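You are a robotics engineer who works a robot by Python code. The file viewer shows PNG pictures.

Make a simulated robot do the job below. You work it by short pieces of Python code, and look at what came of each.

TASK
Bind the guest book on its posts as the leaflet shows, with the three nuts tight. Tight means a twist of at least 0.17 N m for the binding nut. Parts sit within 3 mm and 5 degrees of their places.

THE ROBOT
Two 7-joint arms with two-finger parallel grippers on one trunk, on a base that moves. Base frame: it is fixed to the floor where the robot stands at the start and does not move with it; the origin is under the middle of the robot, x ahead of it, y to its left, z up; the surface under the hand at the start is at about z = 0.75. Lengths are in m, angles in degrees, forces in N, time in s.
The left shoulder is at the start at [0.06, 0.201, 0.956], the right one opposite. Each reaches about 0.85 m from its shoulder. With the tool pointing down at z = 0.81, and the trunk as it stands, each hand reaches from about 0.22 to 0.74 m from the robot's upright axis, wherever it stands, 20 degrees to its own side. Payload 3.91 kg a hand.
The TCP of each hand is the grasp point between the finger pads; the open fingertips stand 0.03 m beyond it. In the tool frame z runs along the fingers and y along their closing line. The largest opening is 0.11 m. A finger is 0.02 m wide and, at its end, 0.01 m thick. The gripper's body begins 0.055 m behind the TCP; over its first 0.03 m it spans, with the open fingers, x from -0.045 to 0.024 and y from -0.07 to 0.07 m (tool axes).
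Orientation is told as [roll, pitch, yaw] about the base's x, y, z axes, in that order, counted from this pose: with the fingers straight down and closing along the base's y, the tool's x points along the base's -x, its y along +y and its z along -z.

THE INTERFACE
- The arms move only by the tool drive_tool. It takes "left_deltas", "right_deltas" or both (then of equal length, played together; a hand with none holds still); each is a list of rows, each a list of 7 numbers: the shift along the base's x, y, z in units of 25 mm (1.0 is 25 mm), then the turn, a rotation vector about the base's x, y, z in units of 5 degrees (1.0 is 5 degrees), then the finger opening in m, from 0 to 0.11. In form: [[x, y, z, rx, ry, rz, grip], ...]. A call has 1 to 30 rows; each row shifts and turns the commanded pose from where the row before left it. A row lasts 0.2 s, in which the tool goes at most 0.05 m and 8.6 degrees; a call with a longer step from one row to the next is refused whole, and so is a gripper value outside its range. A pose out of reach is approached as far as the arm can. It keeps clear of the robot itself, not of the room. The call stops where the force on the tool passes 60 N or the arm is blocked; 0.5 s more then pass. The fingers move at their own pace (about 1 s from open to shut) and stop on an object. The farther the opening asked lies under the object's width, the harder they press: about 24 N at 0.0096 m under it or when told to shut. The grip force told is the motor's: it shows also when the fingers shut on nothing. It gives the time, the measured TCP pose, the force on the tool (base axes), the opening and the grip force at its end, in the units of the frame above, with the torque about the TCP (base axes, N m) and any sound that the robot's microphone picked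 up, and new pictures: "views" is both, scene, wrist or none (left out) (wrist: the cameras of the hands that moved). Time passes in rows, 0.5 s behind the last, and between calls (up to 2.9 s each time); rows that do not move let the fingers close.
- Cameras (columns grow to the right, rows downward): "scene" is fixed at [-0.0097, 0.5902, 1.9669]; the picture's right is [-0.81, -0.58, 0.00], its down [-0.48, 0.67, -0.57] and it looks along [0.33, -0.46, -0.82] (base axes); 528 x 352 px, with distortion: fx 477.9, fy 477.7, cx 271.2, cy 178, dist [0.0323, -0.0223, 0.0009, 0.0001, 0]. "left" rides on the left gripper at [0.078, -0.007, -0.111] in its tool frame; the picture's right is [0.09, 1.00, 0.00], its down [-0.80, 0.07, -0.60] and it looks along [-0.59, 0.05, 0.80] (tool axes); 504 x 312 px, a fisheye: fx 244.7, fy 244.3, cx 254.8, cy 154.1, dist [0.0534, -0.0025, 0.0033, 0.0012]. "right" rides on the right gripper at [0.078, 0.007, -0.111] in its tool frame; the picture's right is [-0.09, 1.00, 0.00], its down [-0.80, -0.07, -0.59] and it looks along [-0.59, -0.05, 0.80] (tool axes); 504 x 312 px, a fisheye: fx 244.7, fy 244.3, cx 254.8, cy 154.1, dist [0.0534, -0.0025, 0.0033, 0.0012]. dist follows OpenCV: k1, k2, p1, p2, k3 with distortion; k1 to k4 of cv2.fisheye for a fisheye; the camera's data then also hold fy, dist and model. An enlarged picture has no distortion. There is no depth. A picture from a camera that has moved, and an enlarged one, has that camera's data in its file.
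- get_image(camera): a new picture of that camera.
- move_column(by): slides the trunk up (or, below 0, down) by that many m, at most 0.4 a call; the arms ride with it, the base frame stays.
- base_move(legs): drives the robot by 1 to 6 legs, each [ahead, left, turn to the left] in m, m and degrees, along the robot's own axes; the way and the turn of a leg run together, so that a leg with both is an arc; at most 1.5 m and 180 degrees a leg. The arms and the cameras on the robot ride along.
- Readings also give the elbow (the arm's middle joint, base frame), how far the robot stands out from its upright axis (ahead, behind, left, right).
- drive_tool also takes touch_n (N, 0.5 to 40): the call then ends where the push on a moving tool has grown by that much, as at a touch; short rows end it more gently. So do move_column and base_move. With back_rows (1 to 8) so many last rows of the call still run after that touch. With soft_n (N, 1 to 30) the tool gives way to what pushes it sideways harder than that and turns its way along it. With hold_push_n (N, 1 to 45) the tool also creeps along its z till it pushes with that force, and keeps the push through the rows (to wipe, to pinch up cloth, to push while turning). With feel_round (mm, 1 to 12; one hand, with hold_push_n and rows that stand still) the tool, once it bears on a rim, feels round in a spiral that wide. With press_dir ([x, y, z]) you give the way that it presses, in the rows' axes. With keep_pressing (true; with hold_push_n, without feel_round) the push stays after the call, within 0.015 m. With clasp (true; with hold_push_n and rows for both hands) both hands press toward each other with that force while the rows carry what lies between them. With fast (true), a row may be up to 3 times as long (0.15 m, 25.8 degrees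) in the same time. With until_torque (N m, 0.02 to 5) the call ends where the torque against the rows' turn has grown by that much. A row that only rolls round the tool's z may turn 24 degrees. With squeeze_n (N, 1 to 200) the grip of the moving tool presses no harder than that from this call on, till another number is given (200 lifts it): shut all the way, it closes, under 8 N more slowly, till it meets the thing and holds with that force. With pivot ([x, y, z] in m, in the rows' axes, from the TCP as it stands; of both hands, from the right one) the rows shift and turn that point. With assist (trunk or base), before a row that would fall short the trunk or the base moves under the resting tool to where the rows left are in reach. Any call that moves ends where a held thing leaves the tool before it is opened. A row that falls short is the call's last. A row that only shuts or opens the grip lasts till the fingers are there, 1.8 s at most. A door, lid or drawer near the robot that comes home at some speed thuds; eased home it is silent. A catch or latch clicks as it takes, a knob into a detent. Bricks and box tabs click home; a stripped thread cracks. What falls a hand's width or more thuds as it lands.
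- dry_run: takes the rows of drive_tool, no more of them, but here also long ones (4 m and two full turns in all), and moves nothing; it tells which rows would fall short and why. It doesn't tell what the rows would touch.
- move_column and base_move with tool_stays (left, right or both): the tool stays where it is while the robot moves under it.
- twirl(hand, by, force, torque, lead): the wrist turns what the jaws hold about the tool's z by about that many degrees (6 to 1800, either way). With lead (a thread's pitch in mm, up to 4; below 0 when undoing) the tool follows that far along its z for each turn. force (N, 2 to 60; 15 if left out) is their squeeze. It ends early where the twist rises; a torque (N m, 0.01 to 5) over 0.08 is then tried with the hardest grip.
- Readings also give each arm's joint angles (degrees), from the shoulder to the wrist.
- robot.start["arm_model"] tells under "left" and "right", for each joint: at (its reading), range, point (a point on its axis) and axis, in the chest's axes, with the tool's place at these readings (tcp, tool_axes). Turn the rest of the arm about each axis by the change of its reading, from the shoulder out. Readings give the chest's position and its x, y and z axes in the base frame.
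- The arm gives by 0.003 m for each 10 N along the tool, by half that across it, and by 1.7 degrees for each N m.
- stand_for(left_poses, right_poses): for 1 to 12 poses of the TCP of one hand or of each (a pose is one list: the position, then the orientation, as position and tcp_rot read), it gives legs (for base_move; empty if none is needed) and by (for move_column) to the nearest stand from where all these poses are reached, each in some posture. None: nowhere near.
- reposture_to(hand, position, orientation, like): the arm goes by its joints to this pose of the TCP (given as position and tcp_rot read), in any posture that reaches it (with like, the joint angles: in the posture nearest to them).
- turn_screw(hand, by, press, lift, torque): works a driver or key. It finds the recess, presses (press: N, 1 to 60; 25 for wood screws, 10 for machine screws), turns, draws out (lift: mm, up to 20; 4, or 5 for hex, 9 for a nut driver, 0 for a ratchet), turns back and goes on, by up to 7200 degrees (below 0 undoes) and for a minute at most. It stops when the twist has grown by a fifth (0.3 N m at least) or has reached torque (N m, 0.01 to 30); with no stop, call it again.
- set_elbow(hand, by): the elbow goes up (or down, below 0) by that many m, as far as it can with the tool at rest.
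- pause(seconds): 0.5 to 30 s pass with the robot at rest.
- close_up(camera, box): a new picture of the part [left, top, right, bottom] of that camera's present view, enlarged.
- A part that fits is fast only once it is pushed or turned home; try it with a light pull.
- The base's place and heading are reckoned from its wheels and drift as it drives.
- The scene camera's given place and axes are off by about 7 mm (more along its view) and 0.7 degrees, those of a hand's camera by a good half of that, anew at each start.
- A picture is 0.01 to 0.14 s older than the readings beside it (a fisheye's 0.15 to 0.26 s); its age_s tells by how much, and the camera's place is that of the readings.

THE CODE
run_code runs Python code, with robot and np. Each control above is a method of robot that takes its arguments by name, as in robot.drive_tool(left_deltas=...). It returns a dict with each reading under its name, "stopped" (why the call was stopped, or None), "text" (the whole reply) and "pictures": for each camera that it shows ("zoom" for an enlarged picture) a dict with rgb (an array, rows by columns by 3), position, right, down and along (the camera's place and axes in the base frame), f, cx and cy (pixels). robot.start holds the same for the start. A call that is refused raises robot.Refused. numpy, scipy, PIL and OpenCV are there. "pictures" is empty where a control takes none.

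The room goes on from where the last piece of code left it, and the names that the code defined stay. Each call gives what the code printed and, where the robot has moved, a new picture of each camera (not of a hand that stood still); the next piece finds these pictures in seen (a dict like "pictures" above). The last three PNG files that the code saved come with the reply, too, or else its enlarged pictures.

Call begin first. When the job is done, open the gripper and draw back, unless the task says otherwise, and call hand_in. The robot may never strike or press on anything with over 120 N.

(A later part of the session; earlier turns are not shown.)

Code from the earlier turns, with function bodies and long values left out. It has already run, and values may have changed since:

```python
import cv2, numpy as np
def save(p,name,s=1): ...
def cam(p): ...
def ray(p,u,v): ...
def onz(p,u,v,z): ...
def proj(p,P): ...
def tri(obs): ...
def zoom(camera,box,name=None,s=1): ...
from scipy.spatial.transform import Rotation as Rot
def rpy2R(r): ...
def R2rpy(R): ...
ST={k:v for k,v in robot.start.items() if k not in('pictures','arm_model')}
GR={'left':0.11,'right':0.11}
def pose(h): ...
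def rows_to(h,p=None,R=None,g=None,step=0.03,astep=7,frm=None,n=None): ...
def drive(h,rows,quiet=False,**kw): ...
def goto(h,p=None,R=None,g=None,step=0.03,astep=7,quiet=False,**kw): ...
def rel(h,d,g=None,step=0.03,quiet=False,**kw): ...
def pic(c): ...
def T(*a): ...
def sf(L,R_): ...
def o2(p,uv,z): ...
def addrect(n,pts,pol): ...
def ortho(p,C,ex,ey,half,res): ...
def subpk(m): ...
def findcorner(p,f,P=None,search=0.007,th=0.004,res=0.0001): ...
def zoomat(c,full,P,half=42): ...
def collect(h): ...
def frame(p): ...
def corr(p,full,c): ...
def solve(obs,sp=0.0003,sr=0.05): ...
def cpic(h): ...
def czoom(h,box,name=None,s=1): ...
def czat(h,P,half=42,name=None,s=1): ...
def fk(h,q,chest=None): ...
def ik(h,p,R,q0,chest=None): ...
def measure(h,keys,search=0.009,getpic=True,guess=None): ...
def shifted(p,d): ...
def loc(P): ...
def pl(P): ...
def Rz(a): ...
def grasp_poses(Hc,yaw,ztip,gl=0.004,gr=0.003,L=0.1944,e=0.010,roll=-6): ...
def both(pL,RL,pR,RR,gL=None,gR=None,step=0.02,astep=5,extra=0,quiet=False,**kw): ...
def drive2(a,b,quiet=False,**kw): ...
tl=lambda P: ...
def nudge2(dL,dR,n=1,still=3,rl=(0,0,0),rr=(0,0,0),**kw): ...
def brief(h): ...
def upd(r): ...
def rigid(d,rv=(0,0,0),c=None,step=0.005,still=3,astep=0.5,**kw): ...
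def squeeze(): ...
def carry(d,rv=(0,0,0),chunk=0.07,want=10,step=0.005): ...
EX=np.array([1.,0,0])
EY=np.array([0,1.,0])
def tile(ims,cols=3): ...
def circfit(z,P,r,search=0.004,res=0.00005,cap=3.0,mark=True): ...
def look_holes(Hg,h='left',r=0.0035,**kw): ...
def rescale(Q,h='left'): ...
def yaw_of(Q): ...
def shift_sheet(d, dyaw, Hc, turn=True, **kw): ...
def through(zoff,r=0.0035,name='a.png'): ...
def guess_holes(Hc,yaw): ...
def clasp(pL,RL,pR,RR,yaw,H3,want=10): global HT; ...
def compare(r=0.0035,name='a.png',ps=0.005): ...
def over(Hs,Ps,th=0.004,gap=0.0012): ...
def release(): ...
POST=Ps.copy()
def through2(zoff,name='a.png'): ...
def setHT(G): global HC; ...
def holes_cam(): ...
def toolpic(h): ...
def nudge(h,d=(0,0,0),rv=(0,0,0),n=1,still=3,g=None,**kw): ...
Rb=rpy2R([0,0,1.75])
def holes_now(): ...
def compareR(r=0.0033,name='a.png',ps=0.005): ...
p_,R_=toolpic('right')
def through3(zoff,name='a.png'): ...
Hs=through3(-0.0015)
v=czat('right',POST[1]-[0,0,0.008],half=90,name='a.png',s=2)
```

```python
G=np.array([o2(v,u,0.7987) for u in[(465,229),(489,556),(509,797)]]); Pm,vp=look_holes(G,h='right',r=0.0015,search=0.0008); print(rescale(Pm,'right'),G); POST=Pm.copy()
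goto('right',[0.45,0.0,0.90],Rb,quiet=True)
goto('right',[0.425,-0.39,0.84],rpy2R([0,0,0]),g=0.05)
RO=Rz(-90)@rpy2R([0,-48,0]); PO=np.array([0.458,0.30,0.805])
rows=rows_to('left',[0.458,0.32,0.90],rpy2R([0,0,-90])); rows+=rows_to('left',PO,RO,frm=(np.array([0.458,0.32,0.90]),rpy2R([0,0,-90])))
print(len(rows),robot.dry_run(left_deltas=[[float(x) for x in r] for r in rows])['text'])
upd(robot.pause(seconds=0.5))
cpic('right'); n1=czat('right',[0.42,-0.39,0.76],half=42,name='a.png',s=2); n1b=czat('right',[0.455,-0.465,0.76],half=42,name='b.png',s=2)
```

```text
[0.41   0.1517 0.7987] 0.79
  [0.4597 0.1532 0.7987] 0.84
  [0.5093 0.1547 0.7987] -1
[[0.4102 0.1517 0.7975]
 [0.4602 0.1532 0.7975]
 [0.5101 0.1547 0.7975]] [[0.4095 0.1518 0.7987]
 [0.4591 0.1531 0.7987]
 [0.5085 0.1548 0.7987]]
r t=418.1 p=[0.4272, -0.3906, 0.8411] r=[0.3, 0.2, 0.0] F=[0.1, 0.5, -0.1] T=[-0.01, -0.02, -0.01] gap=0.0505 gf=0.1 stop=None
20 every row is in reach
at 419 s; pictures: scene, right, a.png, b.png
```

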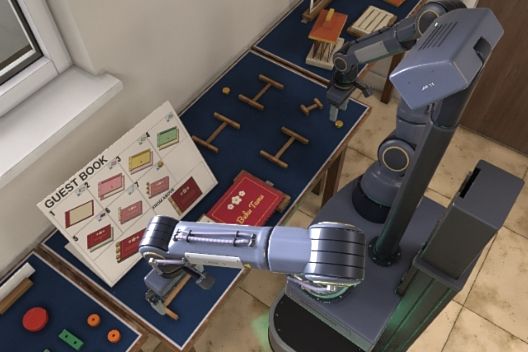

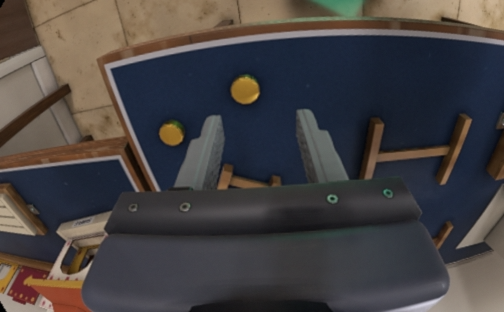

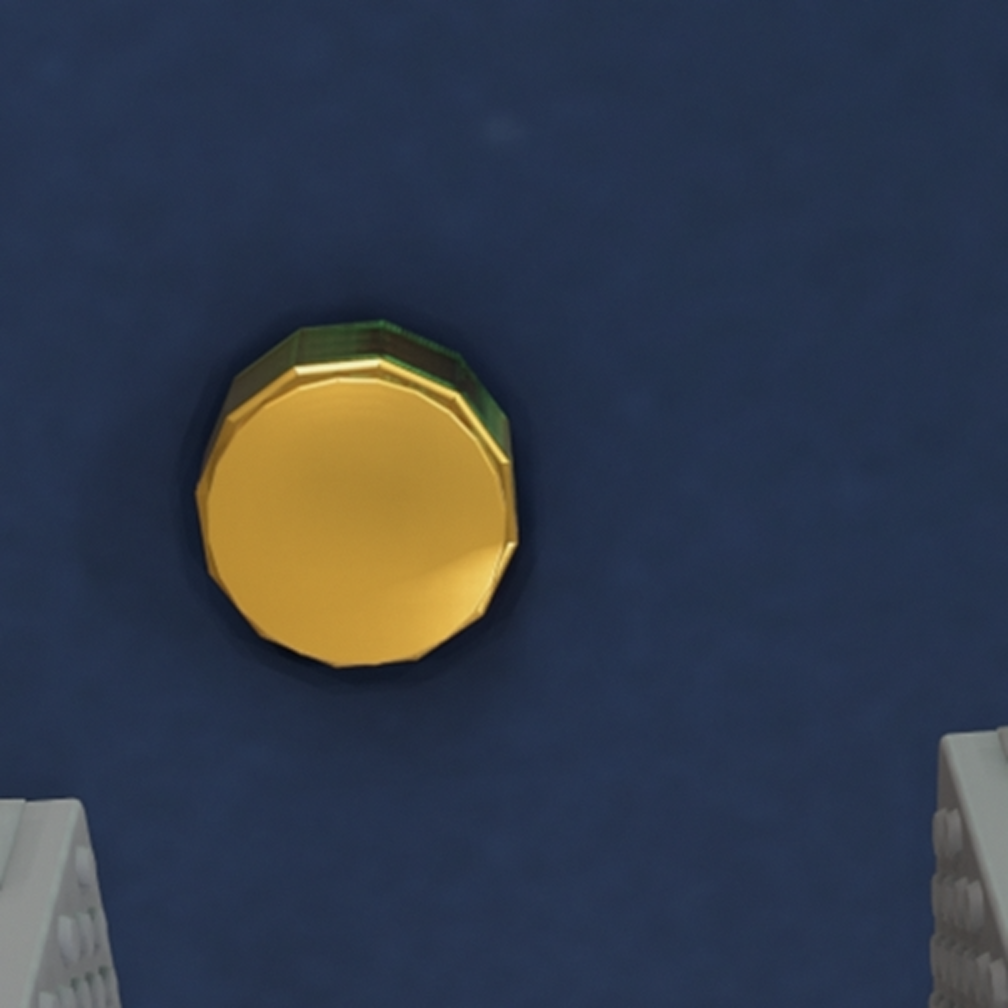

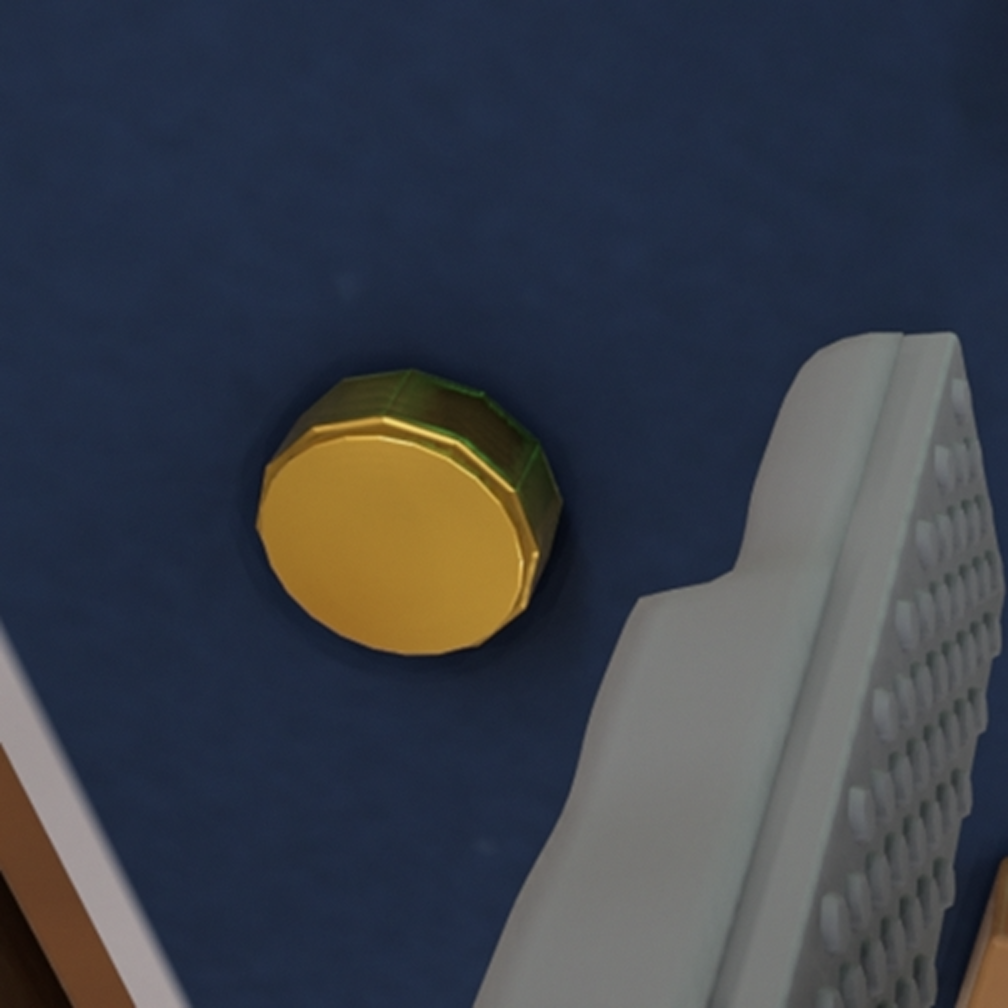

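```python
def height(p,b,t,z0=0.75):
    B=o2(p,b,z0); o,d=ray(p,t[0]/2-.25,t[1]/2-.25); k=((B-o)[:2]@d[:2])/(d[:2]@d[:2]); return (o+k*d)[2]-z0
print(height(n1,(383,321),(378,360)),height(n1b,(412,370),(385,419)),height(n1b,(562,502),(538,555)))
def fitc(p,uvs,z):
    Q=np.array([o2(p,u,z) for u in uvs])[:,:2]; A=np.c_[2*Q,np.ones(len(Q))]; s=np.linalg.lstsq(A,(Q**2).sum(1),rcond=None)[0]; return s[:2],np.sqrt(s[2]+s[:2]@s[:2]),np.degrees(np.arctan2(*(Q-s[:2]).T[::-1]))%30
print(fitc(n1,[(378,360),(457,393),(508,461),(517,544),(485,615),(196,494),(227,419),(295,369)],0.762))
print(fitc(n1b,[(385,419),(463,441),(517,492),(538,555),(527,609),(256,526),(267,468),(311,428)],0.762))
drive('left',rows)
upd(robot.pause(seconds=0.5))
cpic('left'); w=czat('left',POST[1],half=70,name='a.png',s=2)
```

```text
0.00899581436731911 0.008679574221881925 0.00909602388695685
(array([ 0.4179, -0.4007]), np.float64(0.012098976155792753), array([16.6931, 17.2256, 17.1144, 16.2352, 16.8574, 15.5145, 15.6996,
       15.5781]))
(array([ 0.4544, -0.4769]), np.float64(0.012097641130891883), array([18.6569, 17.564 , 18.2937, 17.6042, 19.0878, 18.6237, 18.8988,
       19.944 ]))
l t=423.0 p=[0.4583, 0.3015, 0.8033] r=[0.6, -48.2, -90.3] F=[-1.0, 0.7, 0.5] T=[0.0, 0.02, -0.01] gap=0.1099 gf=0.1 stop=None
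at 423 s; pictures: scene, left, a.png
```

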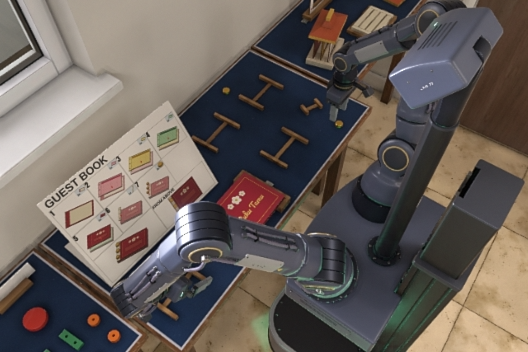

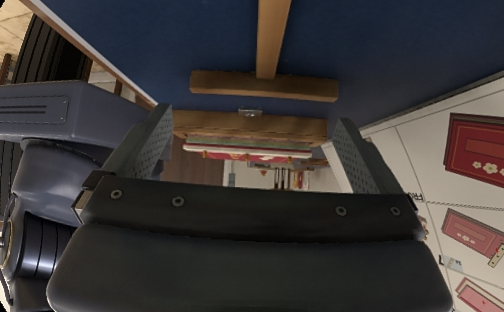

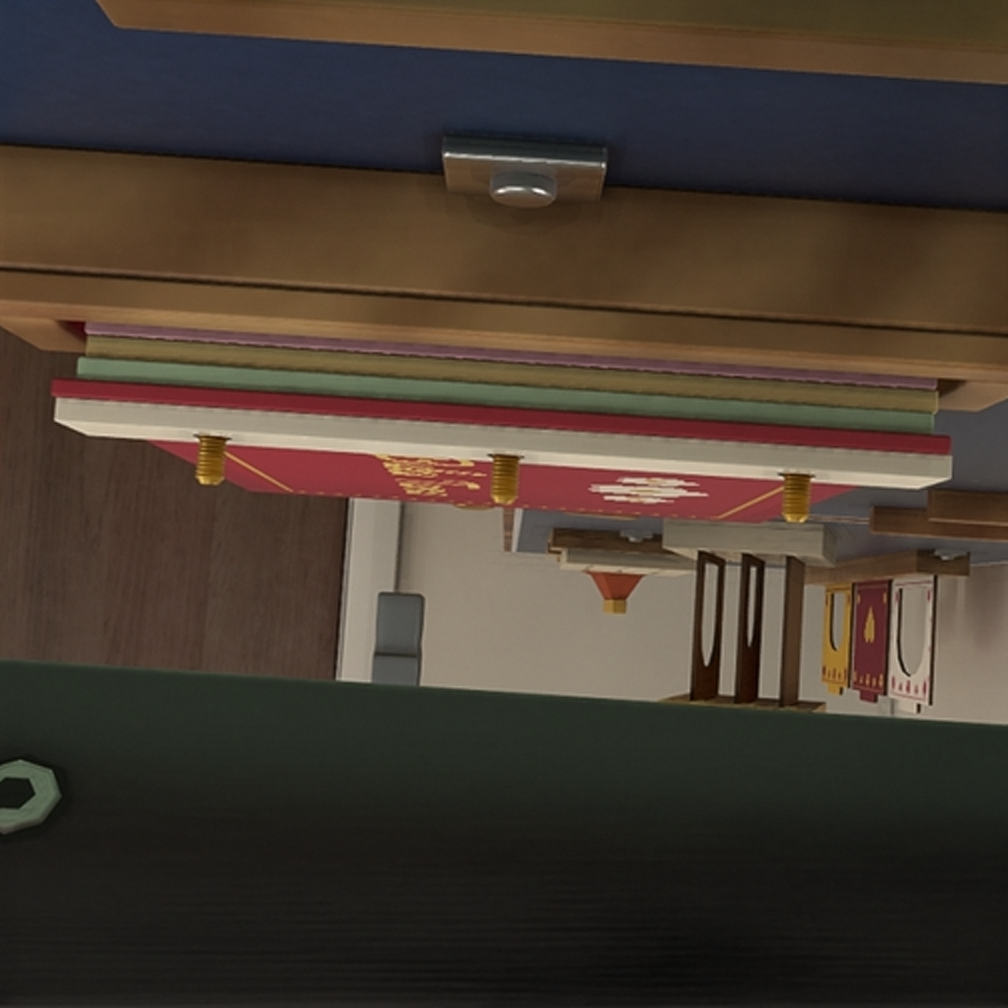

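```python
def nutfit(P,h='right',search=0.004,r=0.0111):
    z=czat(h,P,half=36); Q,s_,v=circfit(z,P,r,search=search,res=0.0001,cap=4.0); return Q,s_,v,z
Q,s_,v,_=nutfit(np.array([0.4179,-0.4007,0.761])); print(Q,s_); 
N1=np.array([0.4183,-0.4007,0.761]); Rn=rpy2R([0,0,1.4])
goto('right',[N1[0],N1[1],0.80],Rn,g=0.04,step=0.015,quiet=True)
goto('right',[N1[0],N1[1],0.786],Rn,step=0.003,touch_n=3)
upd(robot.pause(seconds=0.5))
cpic('right'); p_,R_=toolpic('right'); Q2,s_,v2,zz=nutfit(N1); print(Q2,s_,(Q2-p_)@R_*1000,p_,R2rpy(R_)); save(tile([cv2.resize(a,None,fx=1.5,fy=1.5) for a in(v,v2)],2),'a.png'); save(zz,'b.png',2)
```

```text
[ 0.4186 -0.4011  0.761 ] 0.9565897583961487
r t=426.1 p=[0.4182, -0.3986, 0.785] r=[0.0, -0.2, 1.5] F=[0.6, 0.7, 0.8] T=[-0.02, -0.01, 0.0] gap=0.0406 gf=0.0 stop=None
[ 0.4192 -0.3999  0.761 ] 0.9615678787231445 [-1.8279 -2.6951 23.9178] [ 0.4172 -0.3972  0.7849] [-0.1241 -0.1407  1.4466]
at 427 s; pictures: scene, right, a.png, b.png
```

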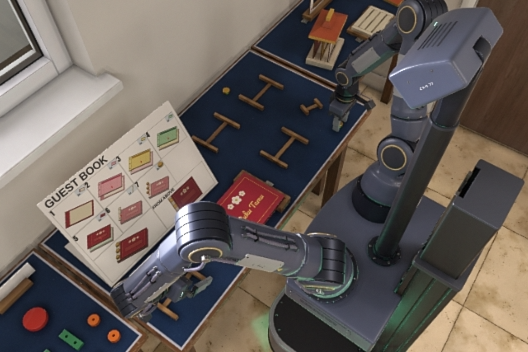

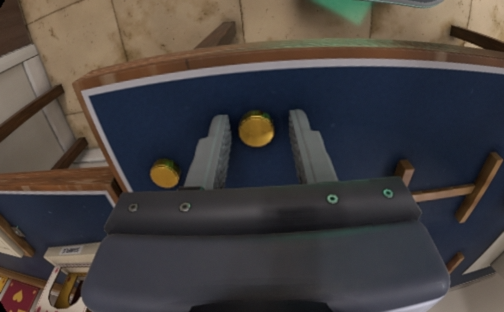

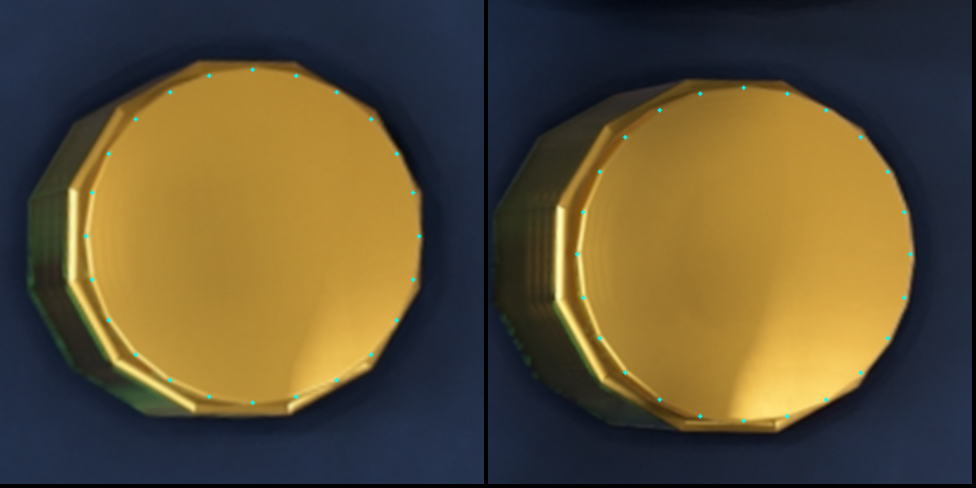

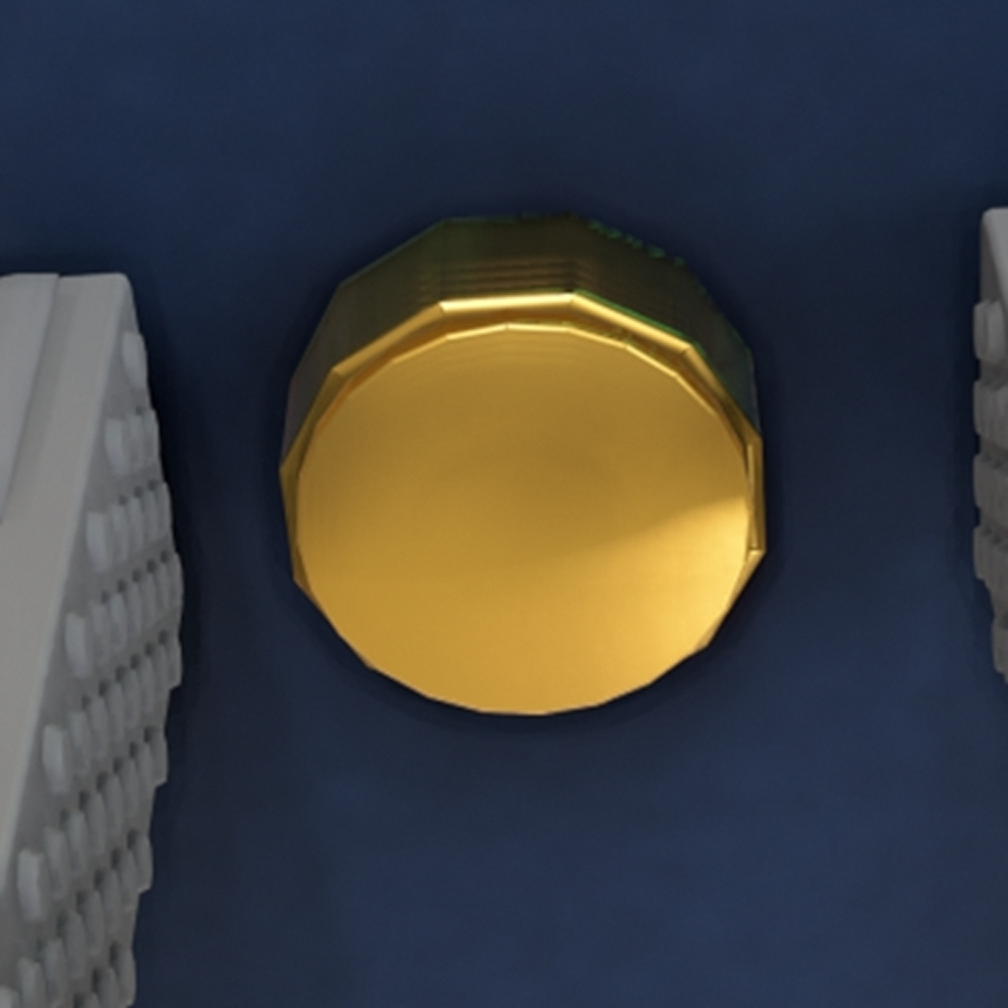

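```python
def center_on(N,ztcp,tol=0.4,iters=3):
    for i in range(iters):
        cpic('right'); p_,R_=toolpic('right'); Q,s_,v,zz=nutfit(N); t=(Q-p_)@R_*1000; print('nut',Q,round(s_,2),t,'tcp',p_,R2rpy(R_))
        e=np.array([t[0],t[1]+0.3,0])/1000; dz=ztcp-(p_[2]+ST['right_position'][2])/2
        if np.abs(e).max()<tol/1000 and abs(dz)<0.001: break
        if i<iters-1: nudge('right',R_@e+[0,0,dz],still=4,quiet=True)
    return Q,v
Q,v=center_on(N1,0.7837,iters=4)
nudge('right',g=0.03,still=1,quiet=True)
nudge('right',g=0.0,still=3,squeeze_n=20)
nudge('right',[0,0,0.03],n=6)
cpic('right'); p_,R_=toolpic('right'); Q2,s_,v2,zz=nutfit(p_+R_@np.array([0,0,0.0227])); print((Q2-p_)@R_*1000); save(zz,'b.png',2)
```

```text
nut [ 0.4192 -0.3999  0.761 ] 0.96 [-1.8284 -2.6951 23.9178] tcp [ 0.4172 -0.3972  0.7849] [-0.1241 -0.1407  1.4466]
nut [ 0.4197 -0.4024  0.761 ] 0.92 [-1.0943 -0.0323 23.9338] tcp [ 0.4185 -0.4024  0.7849] [-0.0235 -0.2389  1.4261]
nut [ 0.4187 -0.4007  0.761 ] 0.97 [ 1.4185 -0.3519 21.6132] tcp [ 0.42   -0.4004  0.7826] [ 0.0676 -0.3141  1.444 ]
nut [ 0.4189 -0.4008  0.761 ] 0.92 [-0.8763 -0.3349 23.4199] tcp [ 0.4179 -0.4004  0.7844] [-0.079  -0.152   1.3978]
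r t=432.4 p=[0.42, -0.4016, 0.783] r=[-0.2, 0.0, 1.5] F=[0.18, -0.41, -0.05] T=[0.01, -0.04, -0.02] gap=0.0232 gf=17.5 stop=None
r t=434.3 p=[0.4206, -0.4027, 0.8134] r=[-0.2, 0.0, 1.5] F=[0.04, -0.02, -0.55] T=[-0.01, 0.03, -0.02] gap=0.0232 gf=17.8 stop=None
[-0.2235 -0.232  22.7006]
at 434 s; pictures: scene, right, b.png
```

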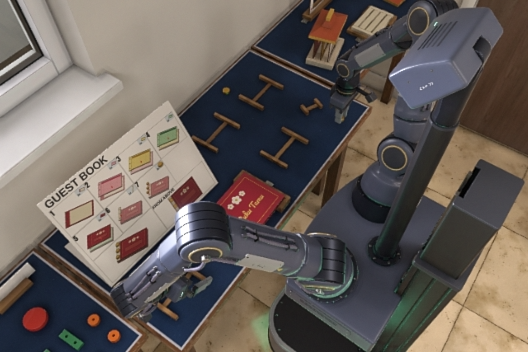

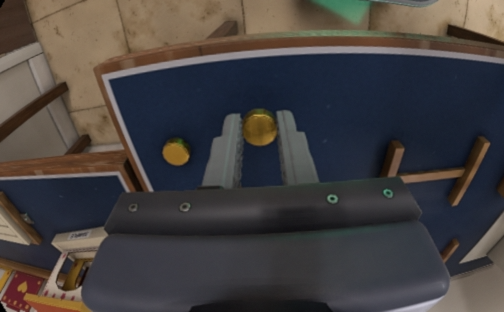

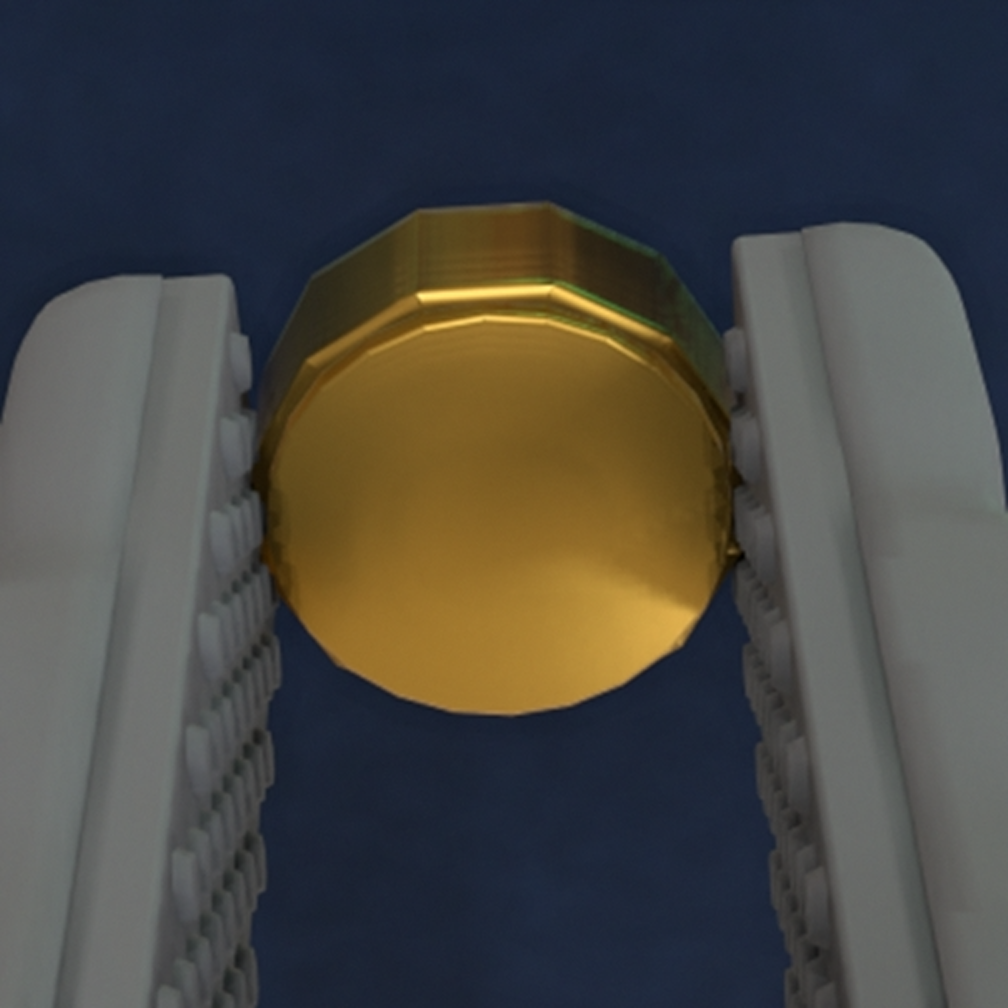

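```python
goto('right',[0.44,-0.30,0.88],Rn,quiet=True)
goto('right',[POST[1,0],POST[1,1],0.88],Rb,quiet=True)
goto('right',[POST[1,0],POST[1,1],0.837],Rb,step=0.008,quiet=True)
goto('right',[POST[1,0],POST[1,1],0.837],Rb)
upd(robot.pause(seconds=0.5))
EZ=np.array([0,0,1.])
def side(P,half=0.022,res=0.0001,ticks=True):
    cpic('left'); z=czat('left',P,half=30)
    im,g=ortho(z,np.array(P),-EX,-EZ,half,res); im=np.ascontiguousarray((255*(im/255.)**0.65).astype(np.uint8)); c=len(g)//2
    for k in range(-20,21):
        if abs(k*0.001)<=half:
            x_=int(round(c+k*0.001/res)); L_=14 if k%5==0 else 6
            cv2.line(im,(x_,0),(x_,L_),(0,255,255),1); cv2.line(im,(0,x_),(L_,x_),(0,255,255),1)
    return im
def top(P,half=0.022,res=0.0001):
    z=czat('right',P,half=42); im,g=ortho(z,np.array(P),EX,EY,half,res); return np.ascontiguousarray((255*(im/255.)**0.65).astype(np.uint8))
a=side(POST[1]+[0,0,0.003],res=0.00005); save(a,'a.png')
cpic('right'); p_,R_=toolpic('right'); Pm,vp=look_holes(POST[:1],h='right',r=0.0015,search=0.002); Qn,s_,v2,zz=nutfit(p_+R_@np.array([0,0,0.0227])); print(Pm,Qn,p_); save(tile(vp+[v2],2),'b.png')
```

```text
r t=441.8 p=[0.4584, 0.1524, 0.8373] r=[0.2, 0.1, 1.9] F=[-0.1, 0.0, -0.6] T=[0.01, 0.01, 0.01] gap=0.0232 gf=17.7 stop=None
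  [0.4082 0.1519 0.7987] 0.79
[[0.4082 0.1519 0.7987]] [0.4576 0.1532 0.8151] [0.4575 0.1535 0.8378]
at 442 s; pictures: scene, right, a.png, b.png
```

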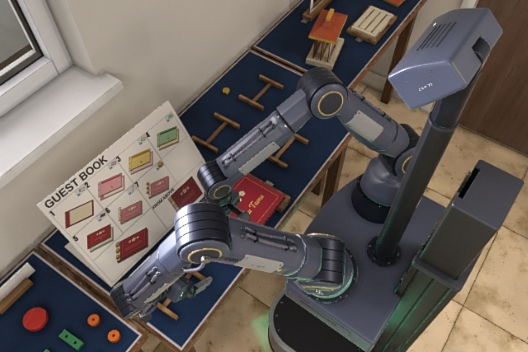

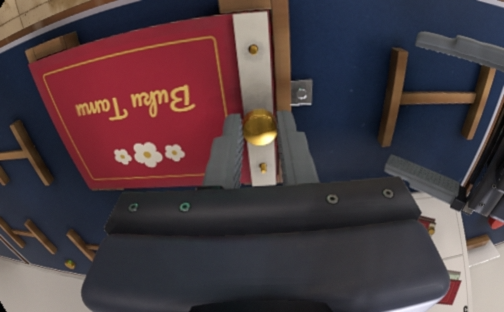

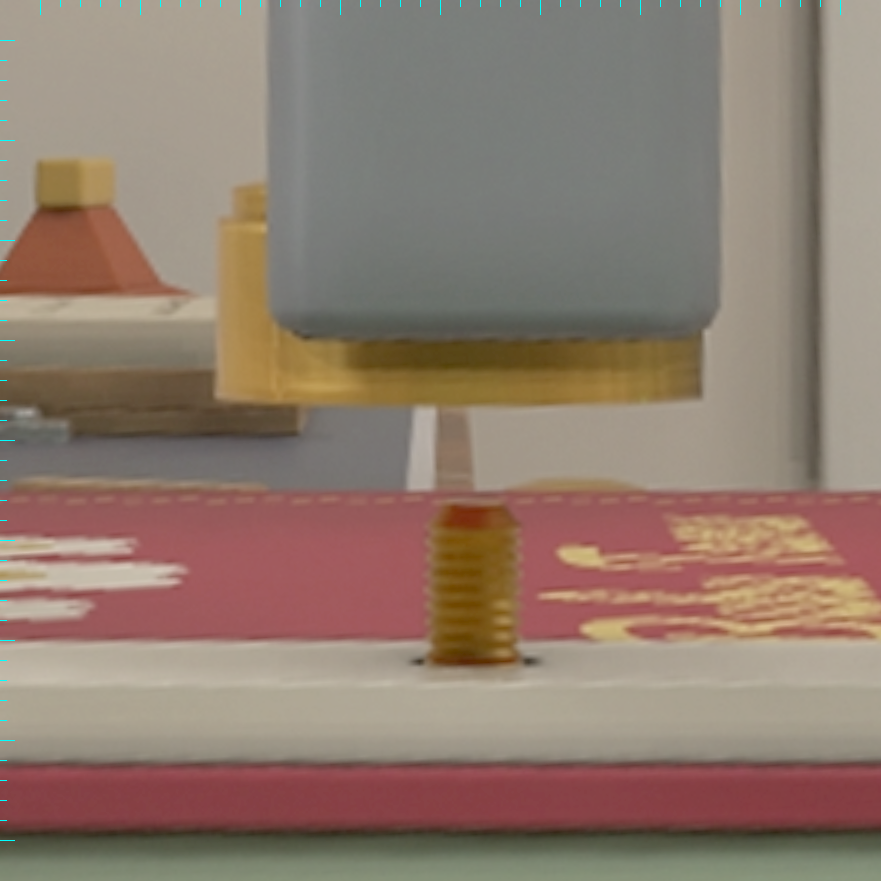

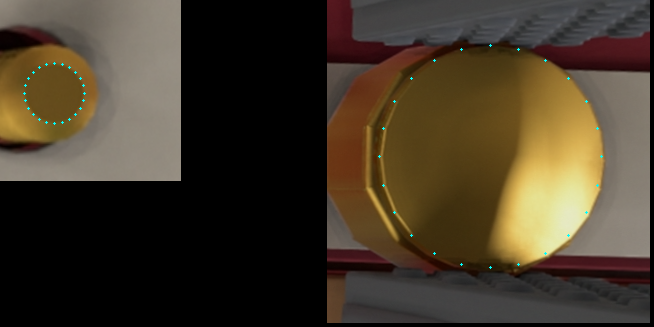

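```python
nudge('right',[-0.0007,0.0002,-0.003],n=2,quiet=True)
a=side(POST[1]+[0,0,0.003],half=0.02,res=0.00008)
r=nudge('right',[0,0,-0.008],n=12,touch_n=2.0)
upd(robot.pause(seconds=1)); print(brief('right'))
b=side(POST[1]+[0,0,0.003],half=0.02,res=0.00008); save(tile([a,b],2),'a.png')
```

```text
r t=446.3 p=[0.4588, 0.1529, 0.8271] r=[0.1, 0.1, 1.9] F=[-0.1, -0.1, -2.2] T=[-0.06, 0.05, 0.03] gap=0.023 gf=17.0 stop=stopped in row 12 (right hand): the force on the tool changed by as much as was asked; the commanded pose now lies on the row's line, as far along as the tool got
r t=447.3 p=[0.4588, 0.1529, 0.8271] r=[0.1, 0.1, 1.9] F=[-0.53, -0.5, -2.15] T=[-0.04, 0.03, 0.0] gap=0.023 gf=17.6 stop=None
at 447 s; pictures: scene, right, a.png
```

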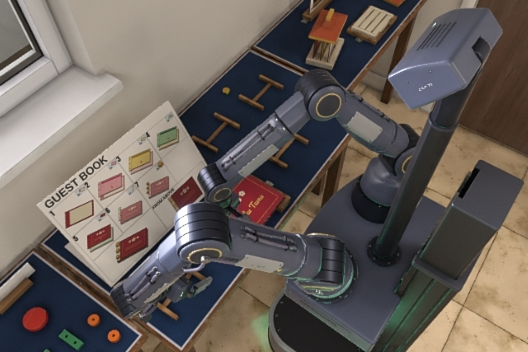

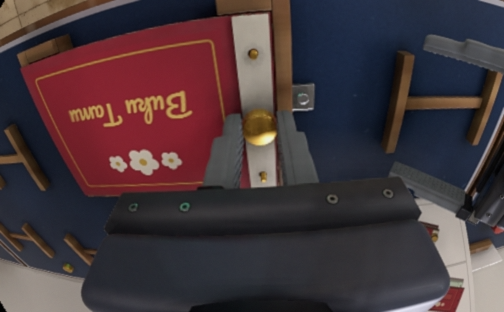

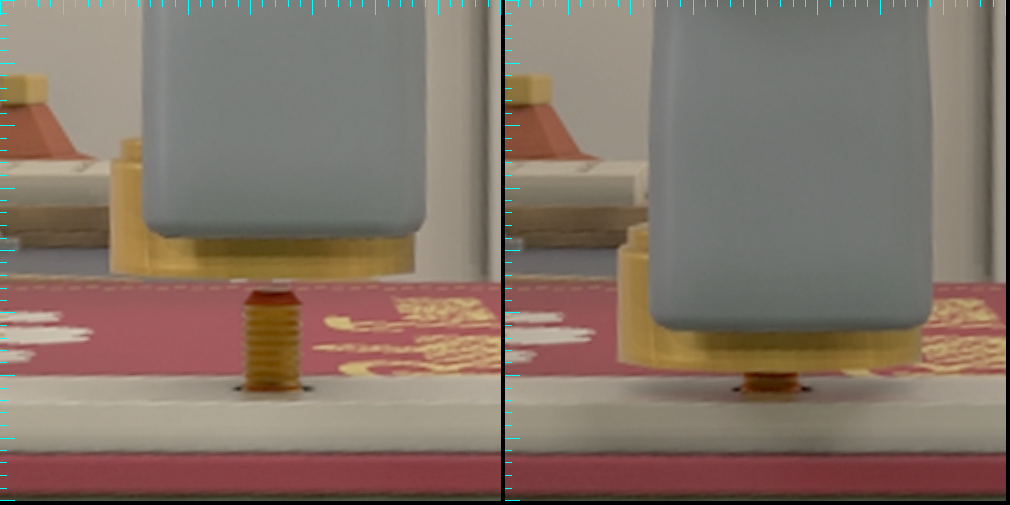

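```python
nudge('right',g=0.031,still=4,quiet=True)
nudge('right',[0.0011,0,0],still=4)
a=side(POST[1]+[0,0,0.003],half=0.02,res=0.00008)
cpic('right'); p_,R_=toolpic('right'); Qn,s_,v2,zz=nutfit(p_+R_@np.array([0,0,0.0227])); print((Qn-p_)@R_*1000)
r=upd(robot.twirl(hand='right',by=180,force=15,torque=0.08,lead=1.0)); print(r['text'])
GR['right']=ST['right_finger_gap']
b=side(POST[1]+[0,0,0.003],half=0.02,res=0.00008); save(tile([a,b],2),'a.png')
```

```text
r t=449.7 p=[0.4598, 0.1536, 0.8286] r=[0.3, -0.1, 2.0] F=[-0.21, -0.01, 0.36] T=[0.0, -0.02, -0.01] gap=0.0312 gf=0.1 stop=None
[ 1.6616 -0.6168 22.6937]
clock: 465.6
left_position: [0.4588, 0.3002, 0.8016]
left_tcp_rot: [0.5, -48.2, -90.2]
left_ft_force: [-1.1, -0.1, -0.8]
left_mean force: [0.17, -0.09, -0.07]
left_torque: [-0.04, -0.02, -0.01]
left_finger_gap: 0.1099
left_grip_force: 0.0
left_joint angles: [29.3, 32.9, -22.2, 98.1, 30.5, 76.4, -154.7]
left_elbow: [0.3237, 0.3252, 1.1902]
right_position: [0.4599, 0.1534, 0.8286]
right_tcp_rot: [0.0, -0.8, 1.6]
right_ft_force: [0.7, 0.4, -0.6]
right_mean force: [0.13, -0.32, -0.16]
right_torque: [0.01, -0.01, 0.0]
right_finger_gap: 0.0366
right_grip_force: 0.0
right_joint angles: [-55.1, 61.4, 0.0, 76.3, -13.9, 59.2, 62.3]
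right_elbow: [0.3332, -0.0903, 1.1916]
trunk travel left (down, up): [-0.401, 0.189]
robot x, y, heading: [0.1047, -0.0562, -0.2]
stands out: [0.424, 0.287, 0.575, 0.296]
chest position: [0.1065, -0.0588, 0.9576]
chest axes: [[1.0, -0.001, -0.0017], [0.001, 1.0, -0.0018], [0.0017, 0.0018, 1.0]]
fingers rolled: 180.0
strokes: 3
at 466 s; pictures: scene, right, a.png
```

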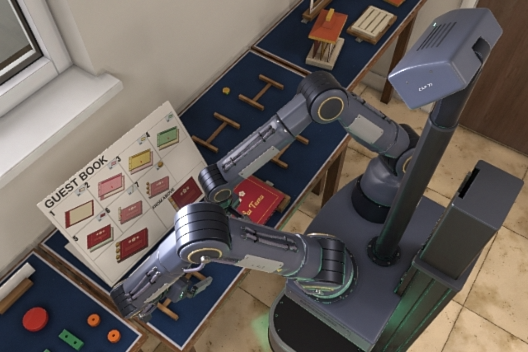

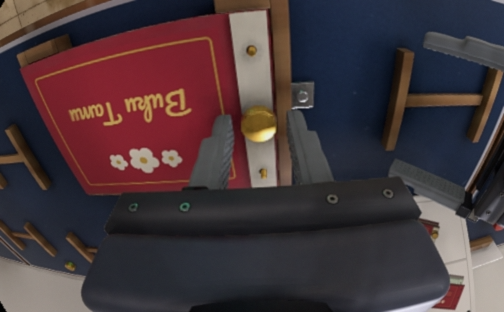

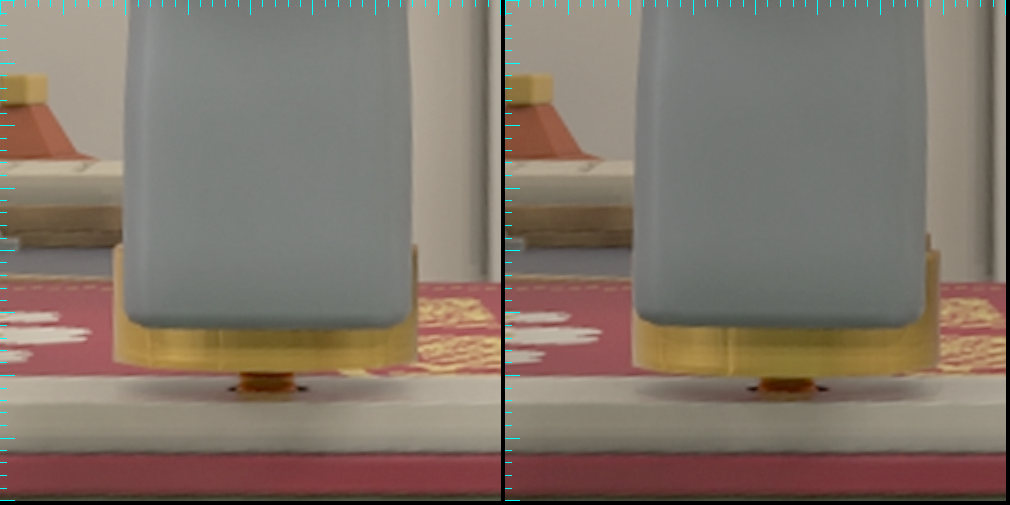

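```python
def straighten(R=None,d=(0,0,0)):
    R=Rb if R is None else R
    cpic('right'); R1=toolpic('right')[1]; R2=pose('right')[1]; Rm=Rot.from_matrix([R1,R2]).mean().as_matrix()
    nudge('right',d,rv=Rot.from_matrix(R@Rm.T).as_rotvec(degrees=True),still=4,n=2)
def tw(by,torque,force=15,lead=0.9):
    r=upd(robot.twirl(hand='right',by=by,force=force,torque=torque,lead=lead)); GR['right']=ST['right_finger_gap']
    print(brief('right')); print('\n'.join(r['text'].split('chest axes')[1].split('\n')[1:])); return r
straighten(d=(0,0,-0.001))
tw(900,0.25)
b=side(POST[1]+[0,0,0.003],half=0.02,res=0.00008); save(b,'a.png',2)
```

```text
r t=466.9 p=[0.4598, 0.1533, 0.8269] r=[0.2, 0.1, 2.0] F=[-0.32, 0.39, -0.27] T=[-0.02, -0.01, -0.02] gap=0.0366 gf=0.0 stop=None
r t=522.4 p=[0.459, 0.1536, 0.825] r=[-0.5, 0.8, 0.8] F=[-0.1, -0.27, -0.28] T=[0.03, 0.0, -0.01] gap=0.0357 gf=0.1 stop=None
fingers rolled: 900.0
strokes: 7
at 522 s; pictures: scene, right, a.png
```

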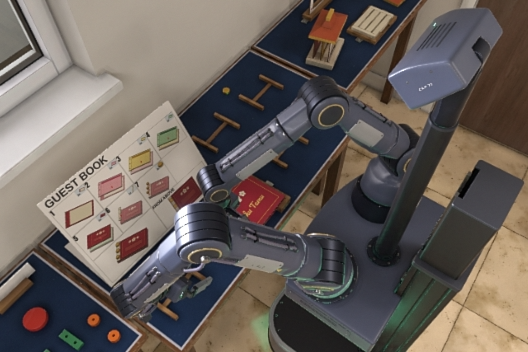

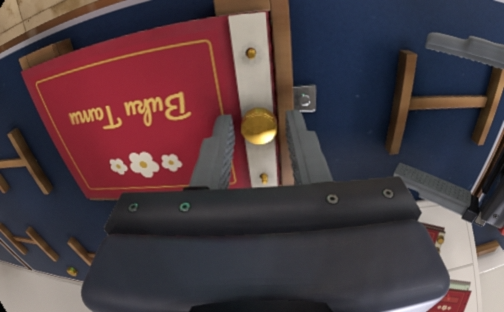

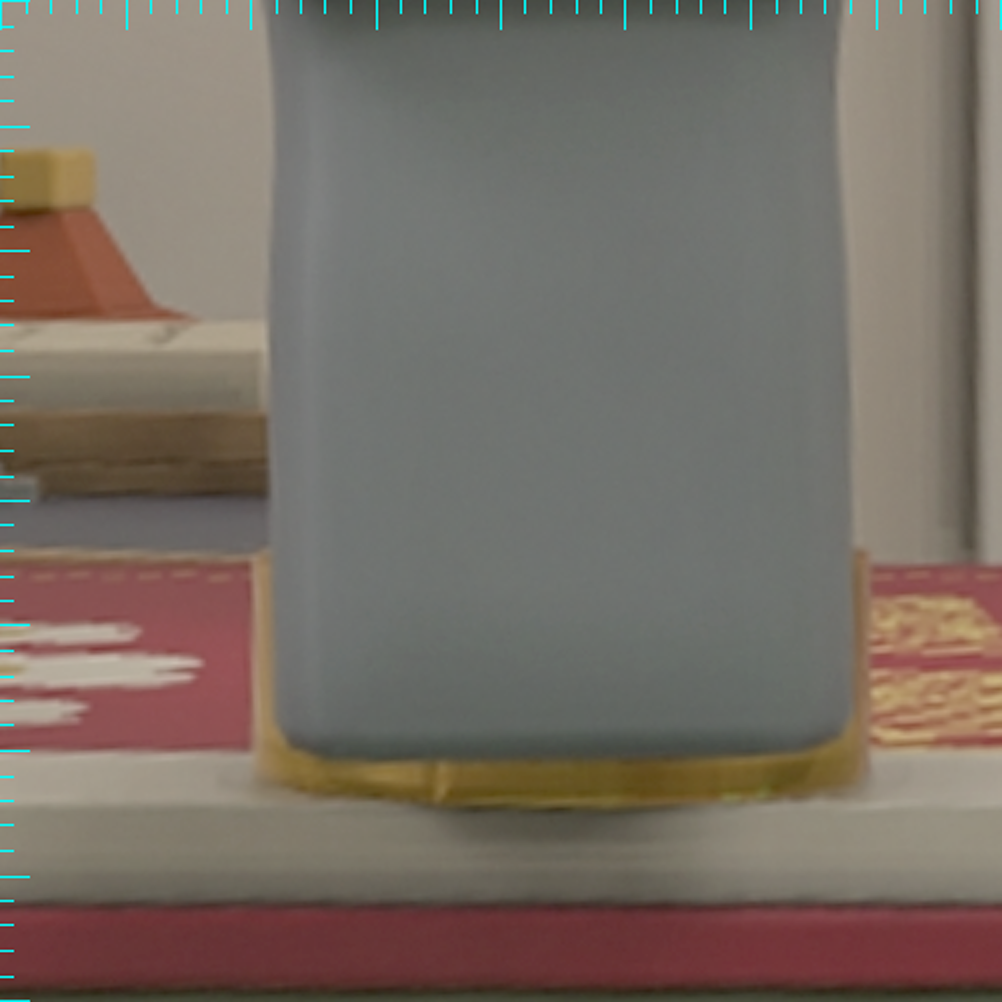

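```python
straighten(d=(0,0,0.0005))
nudge('right',g=0.0,still=4,squeeze_n=200)
def tz(n=4):
    t=[]
    for i in range(n): upd(robot.pause(seconds=0.5)); t.append(ST['right_torque'][2])
    return float(np.mean(t))
t0_=tz(); print('T0',t0_)
for i in range(10):
    r=nudge('right',rv=(0,0,-6),n=3,still=2,quiet=True,until_torque=0.2); t=tz(3)
    print(ST['right_tcp_rot'],round(t,3),ST['right_mean force'],ST['right_finger_gap'],ST['right_grip_force'],r['stopped'],[l for l in r['text'].split('\n') if 'sound' in l or 'heard' in l])
    if r['stopped'] or abs(t)>0.15: break
```

```text
r t=523.7 p=[0.4586, 0.1531, 0.8249] r=[-0.1, -0.2, 2.0] F=[-0.1, -0.37, 0.04] T=[-0.01, -0.01, 0.04] gap=0.0357 gf=0.1 stop=None
r t=525.5 p=[0.4587, 0.1533, 0.8252] r=[-0.1, -0.1, 2.0] F=[0.25, 0.08, 0.16] T=[-0.01, 0.0, 0.02] gap=0.0226 gf=23.7 stop=None
T0 0.0075
[-0.2, 0.1, -4.0] -0.007 [-0.75, -1.3, 2.31] 0.0226 23.9 None []
[-0.2, 0.0, -10.0] 0.03 [-2.35, 1.61, 2.53] 0.0226 23.8 None []
[-0.4, 0.2, -15.9] 0.007 [-0.3, -2.14, 0.01] 0.0226 24.1 None []
[-0.4, 0.0, -22.1] 0.013 [1.44, 0.57, -0.02] 0.0226 23.9 None []
[-0.3, 0.2, -27.8] 0.033 [1.1, 2.65, -0.21] 0.0226 23.9 None []
[-0.2, 0.1, -34.3] -0.033 [-0.54, -1.65, -0.12] 0.0226 23.8 None []
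[-0.3, 0.2, -39.8] 0.023 [0.1, -1.39, 0.14] 0.0226 24.4 None []
[-0.2, 0.2, -46.1] 0.043 [-0.32, -1.38, -0.01] 0.0226 23.8 None []
[-0.2, 0.0, -51.8] 0.007 [-0.66, -1.4, -0.01] 0.0226 24.2 None []
[-0.4, 0.2, -58.1] -0.02 [-1.38, 1.74, -0.42] 0.0226 24.3 None []
at 554 s; pictures: scene, right
```

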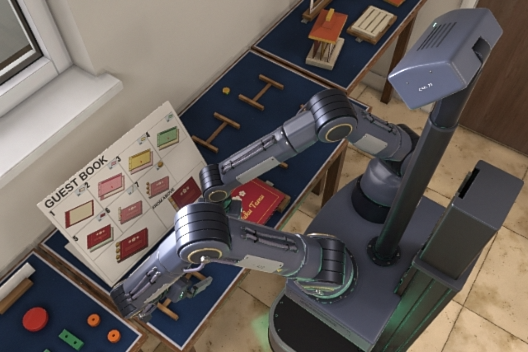

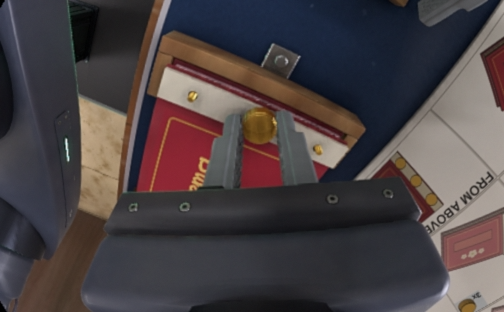

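```python
a=side(POST[1]+[0,0,-0.003],half=0.02,res=0.00008)
def snd(r): return [l for l in r['text'].split('\n') if 'sound' in l or 'heard' in l or 'click' in l or 'crack' in l]
nudge('right',g=0.034,still=3,quiet=True)
nudge('right',rv=(0,0,150),n=8,still=2,quiet=True); print(ST['right_joint angles'])
nudge('right',g=0.0,still=3)
r=nudge('right',rv=(0,0,-120),n=27,still=2,until_torque=0.15); print(snd(r), tz(4))
b=side(POST[1]+[0,0,-0.003],half=0.02,res=0.00008); save(tile([a,b],2),'a.png')
```

```text
[-46.0, 62.8, 14.9, 76.0, -28.2, 62.6, -19.5]
r t=558.7 p=[0.4585, 0.152, 0.8257] r=[-0.4, 0.0, 91.9] F=[0.12, -0.07, -0.02] T=[-0.03, -0.05, -0.01] gap=0.0238 gf=23.8 stop=None
r t=565.5 p=[0.4583, 0.1516, 0.8252] r=[-0.2, -0.2, -27.8] F=[0.23, -1.47, 0.17] T=[-0.09, 0.06, 0.09] gap=0.0226 gf=23.8 stop=None
[] 0.0
at 568 s; pictures: scene, right, a.png
```

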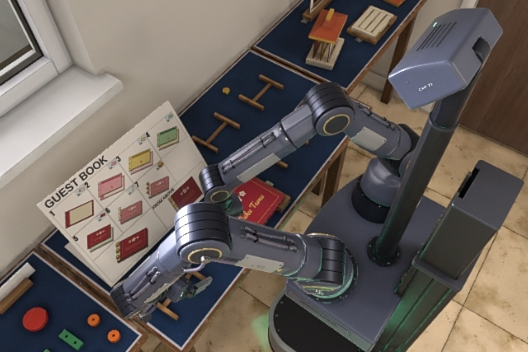

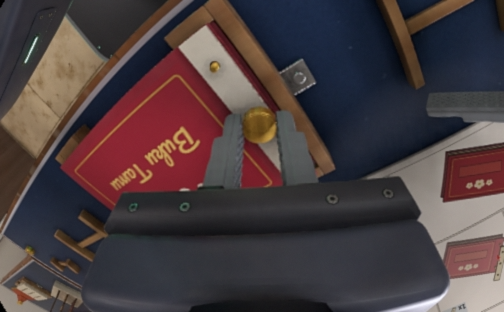

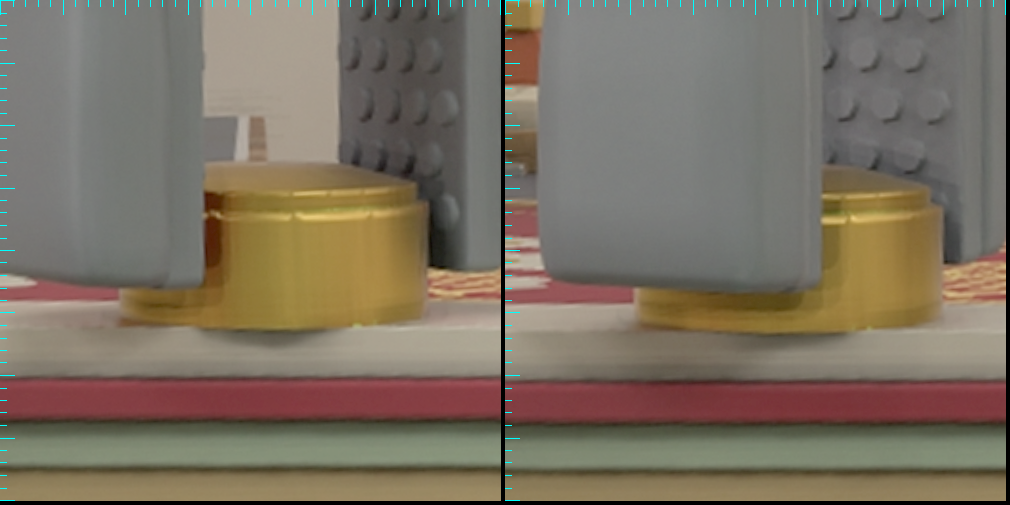

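```python
def stroke(back=120,fwd=120,lim=0.15,n=27):
    nudge('right',g=0.034,still=3,quiet=True)
    nudge('right',rv=(0,0,back),n=int(np.ceil(abs(back)/20)) or 1,still=2,quiet=True)
    nudge('right',g=0.0,still=3,quiet=True); y0=ST['right_tcp_rot'][2]; g0=ST['right_finger_gap']
    r=nudge('right',rv=(0,0,-fwd),n=n,still=2,until_torque=lim,quiet=True); t1=ST['right_torque'][2]
    t=tz(4); print('turned',round(y0-ST['right_tcp_rot'][2],1),'gap',g0,ST['right_finger_gap'],'Tz',t1,round(t,3),ST['right_mean force'],ST['right_position'],ST['right_tcp_rot'],r['stopped'],snd(r)); return r,t
r,t=stroke()
b=side(POST[1]+[0,0,-0.003],half=0.02,res=0.00008); save(tile([a,b],2),'a.png')
```

```text
turned 52.0 gap 0.0238 0.0233 Tz -0.08 -0.037 [-0.73, -1.22, -0.31] [0.4589, 0.1524, 0.825] [-0.2, -0.2, 40.1] stopped in row 13 (right hand): the torque grew by the amount asked; the commanded pose is now the measured one []
at 578 s; pictures: scene, right, a.png
```

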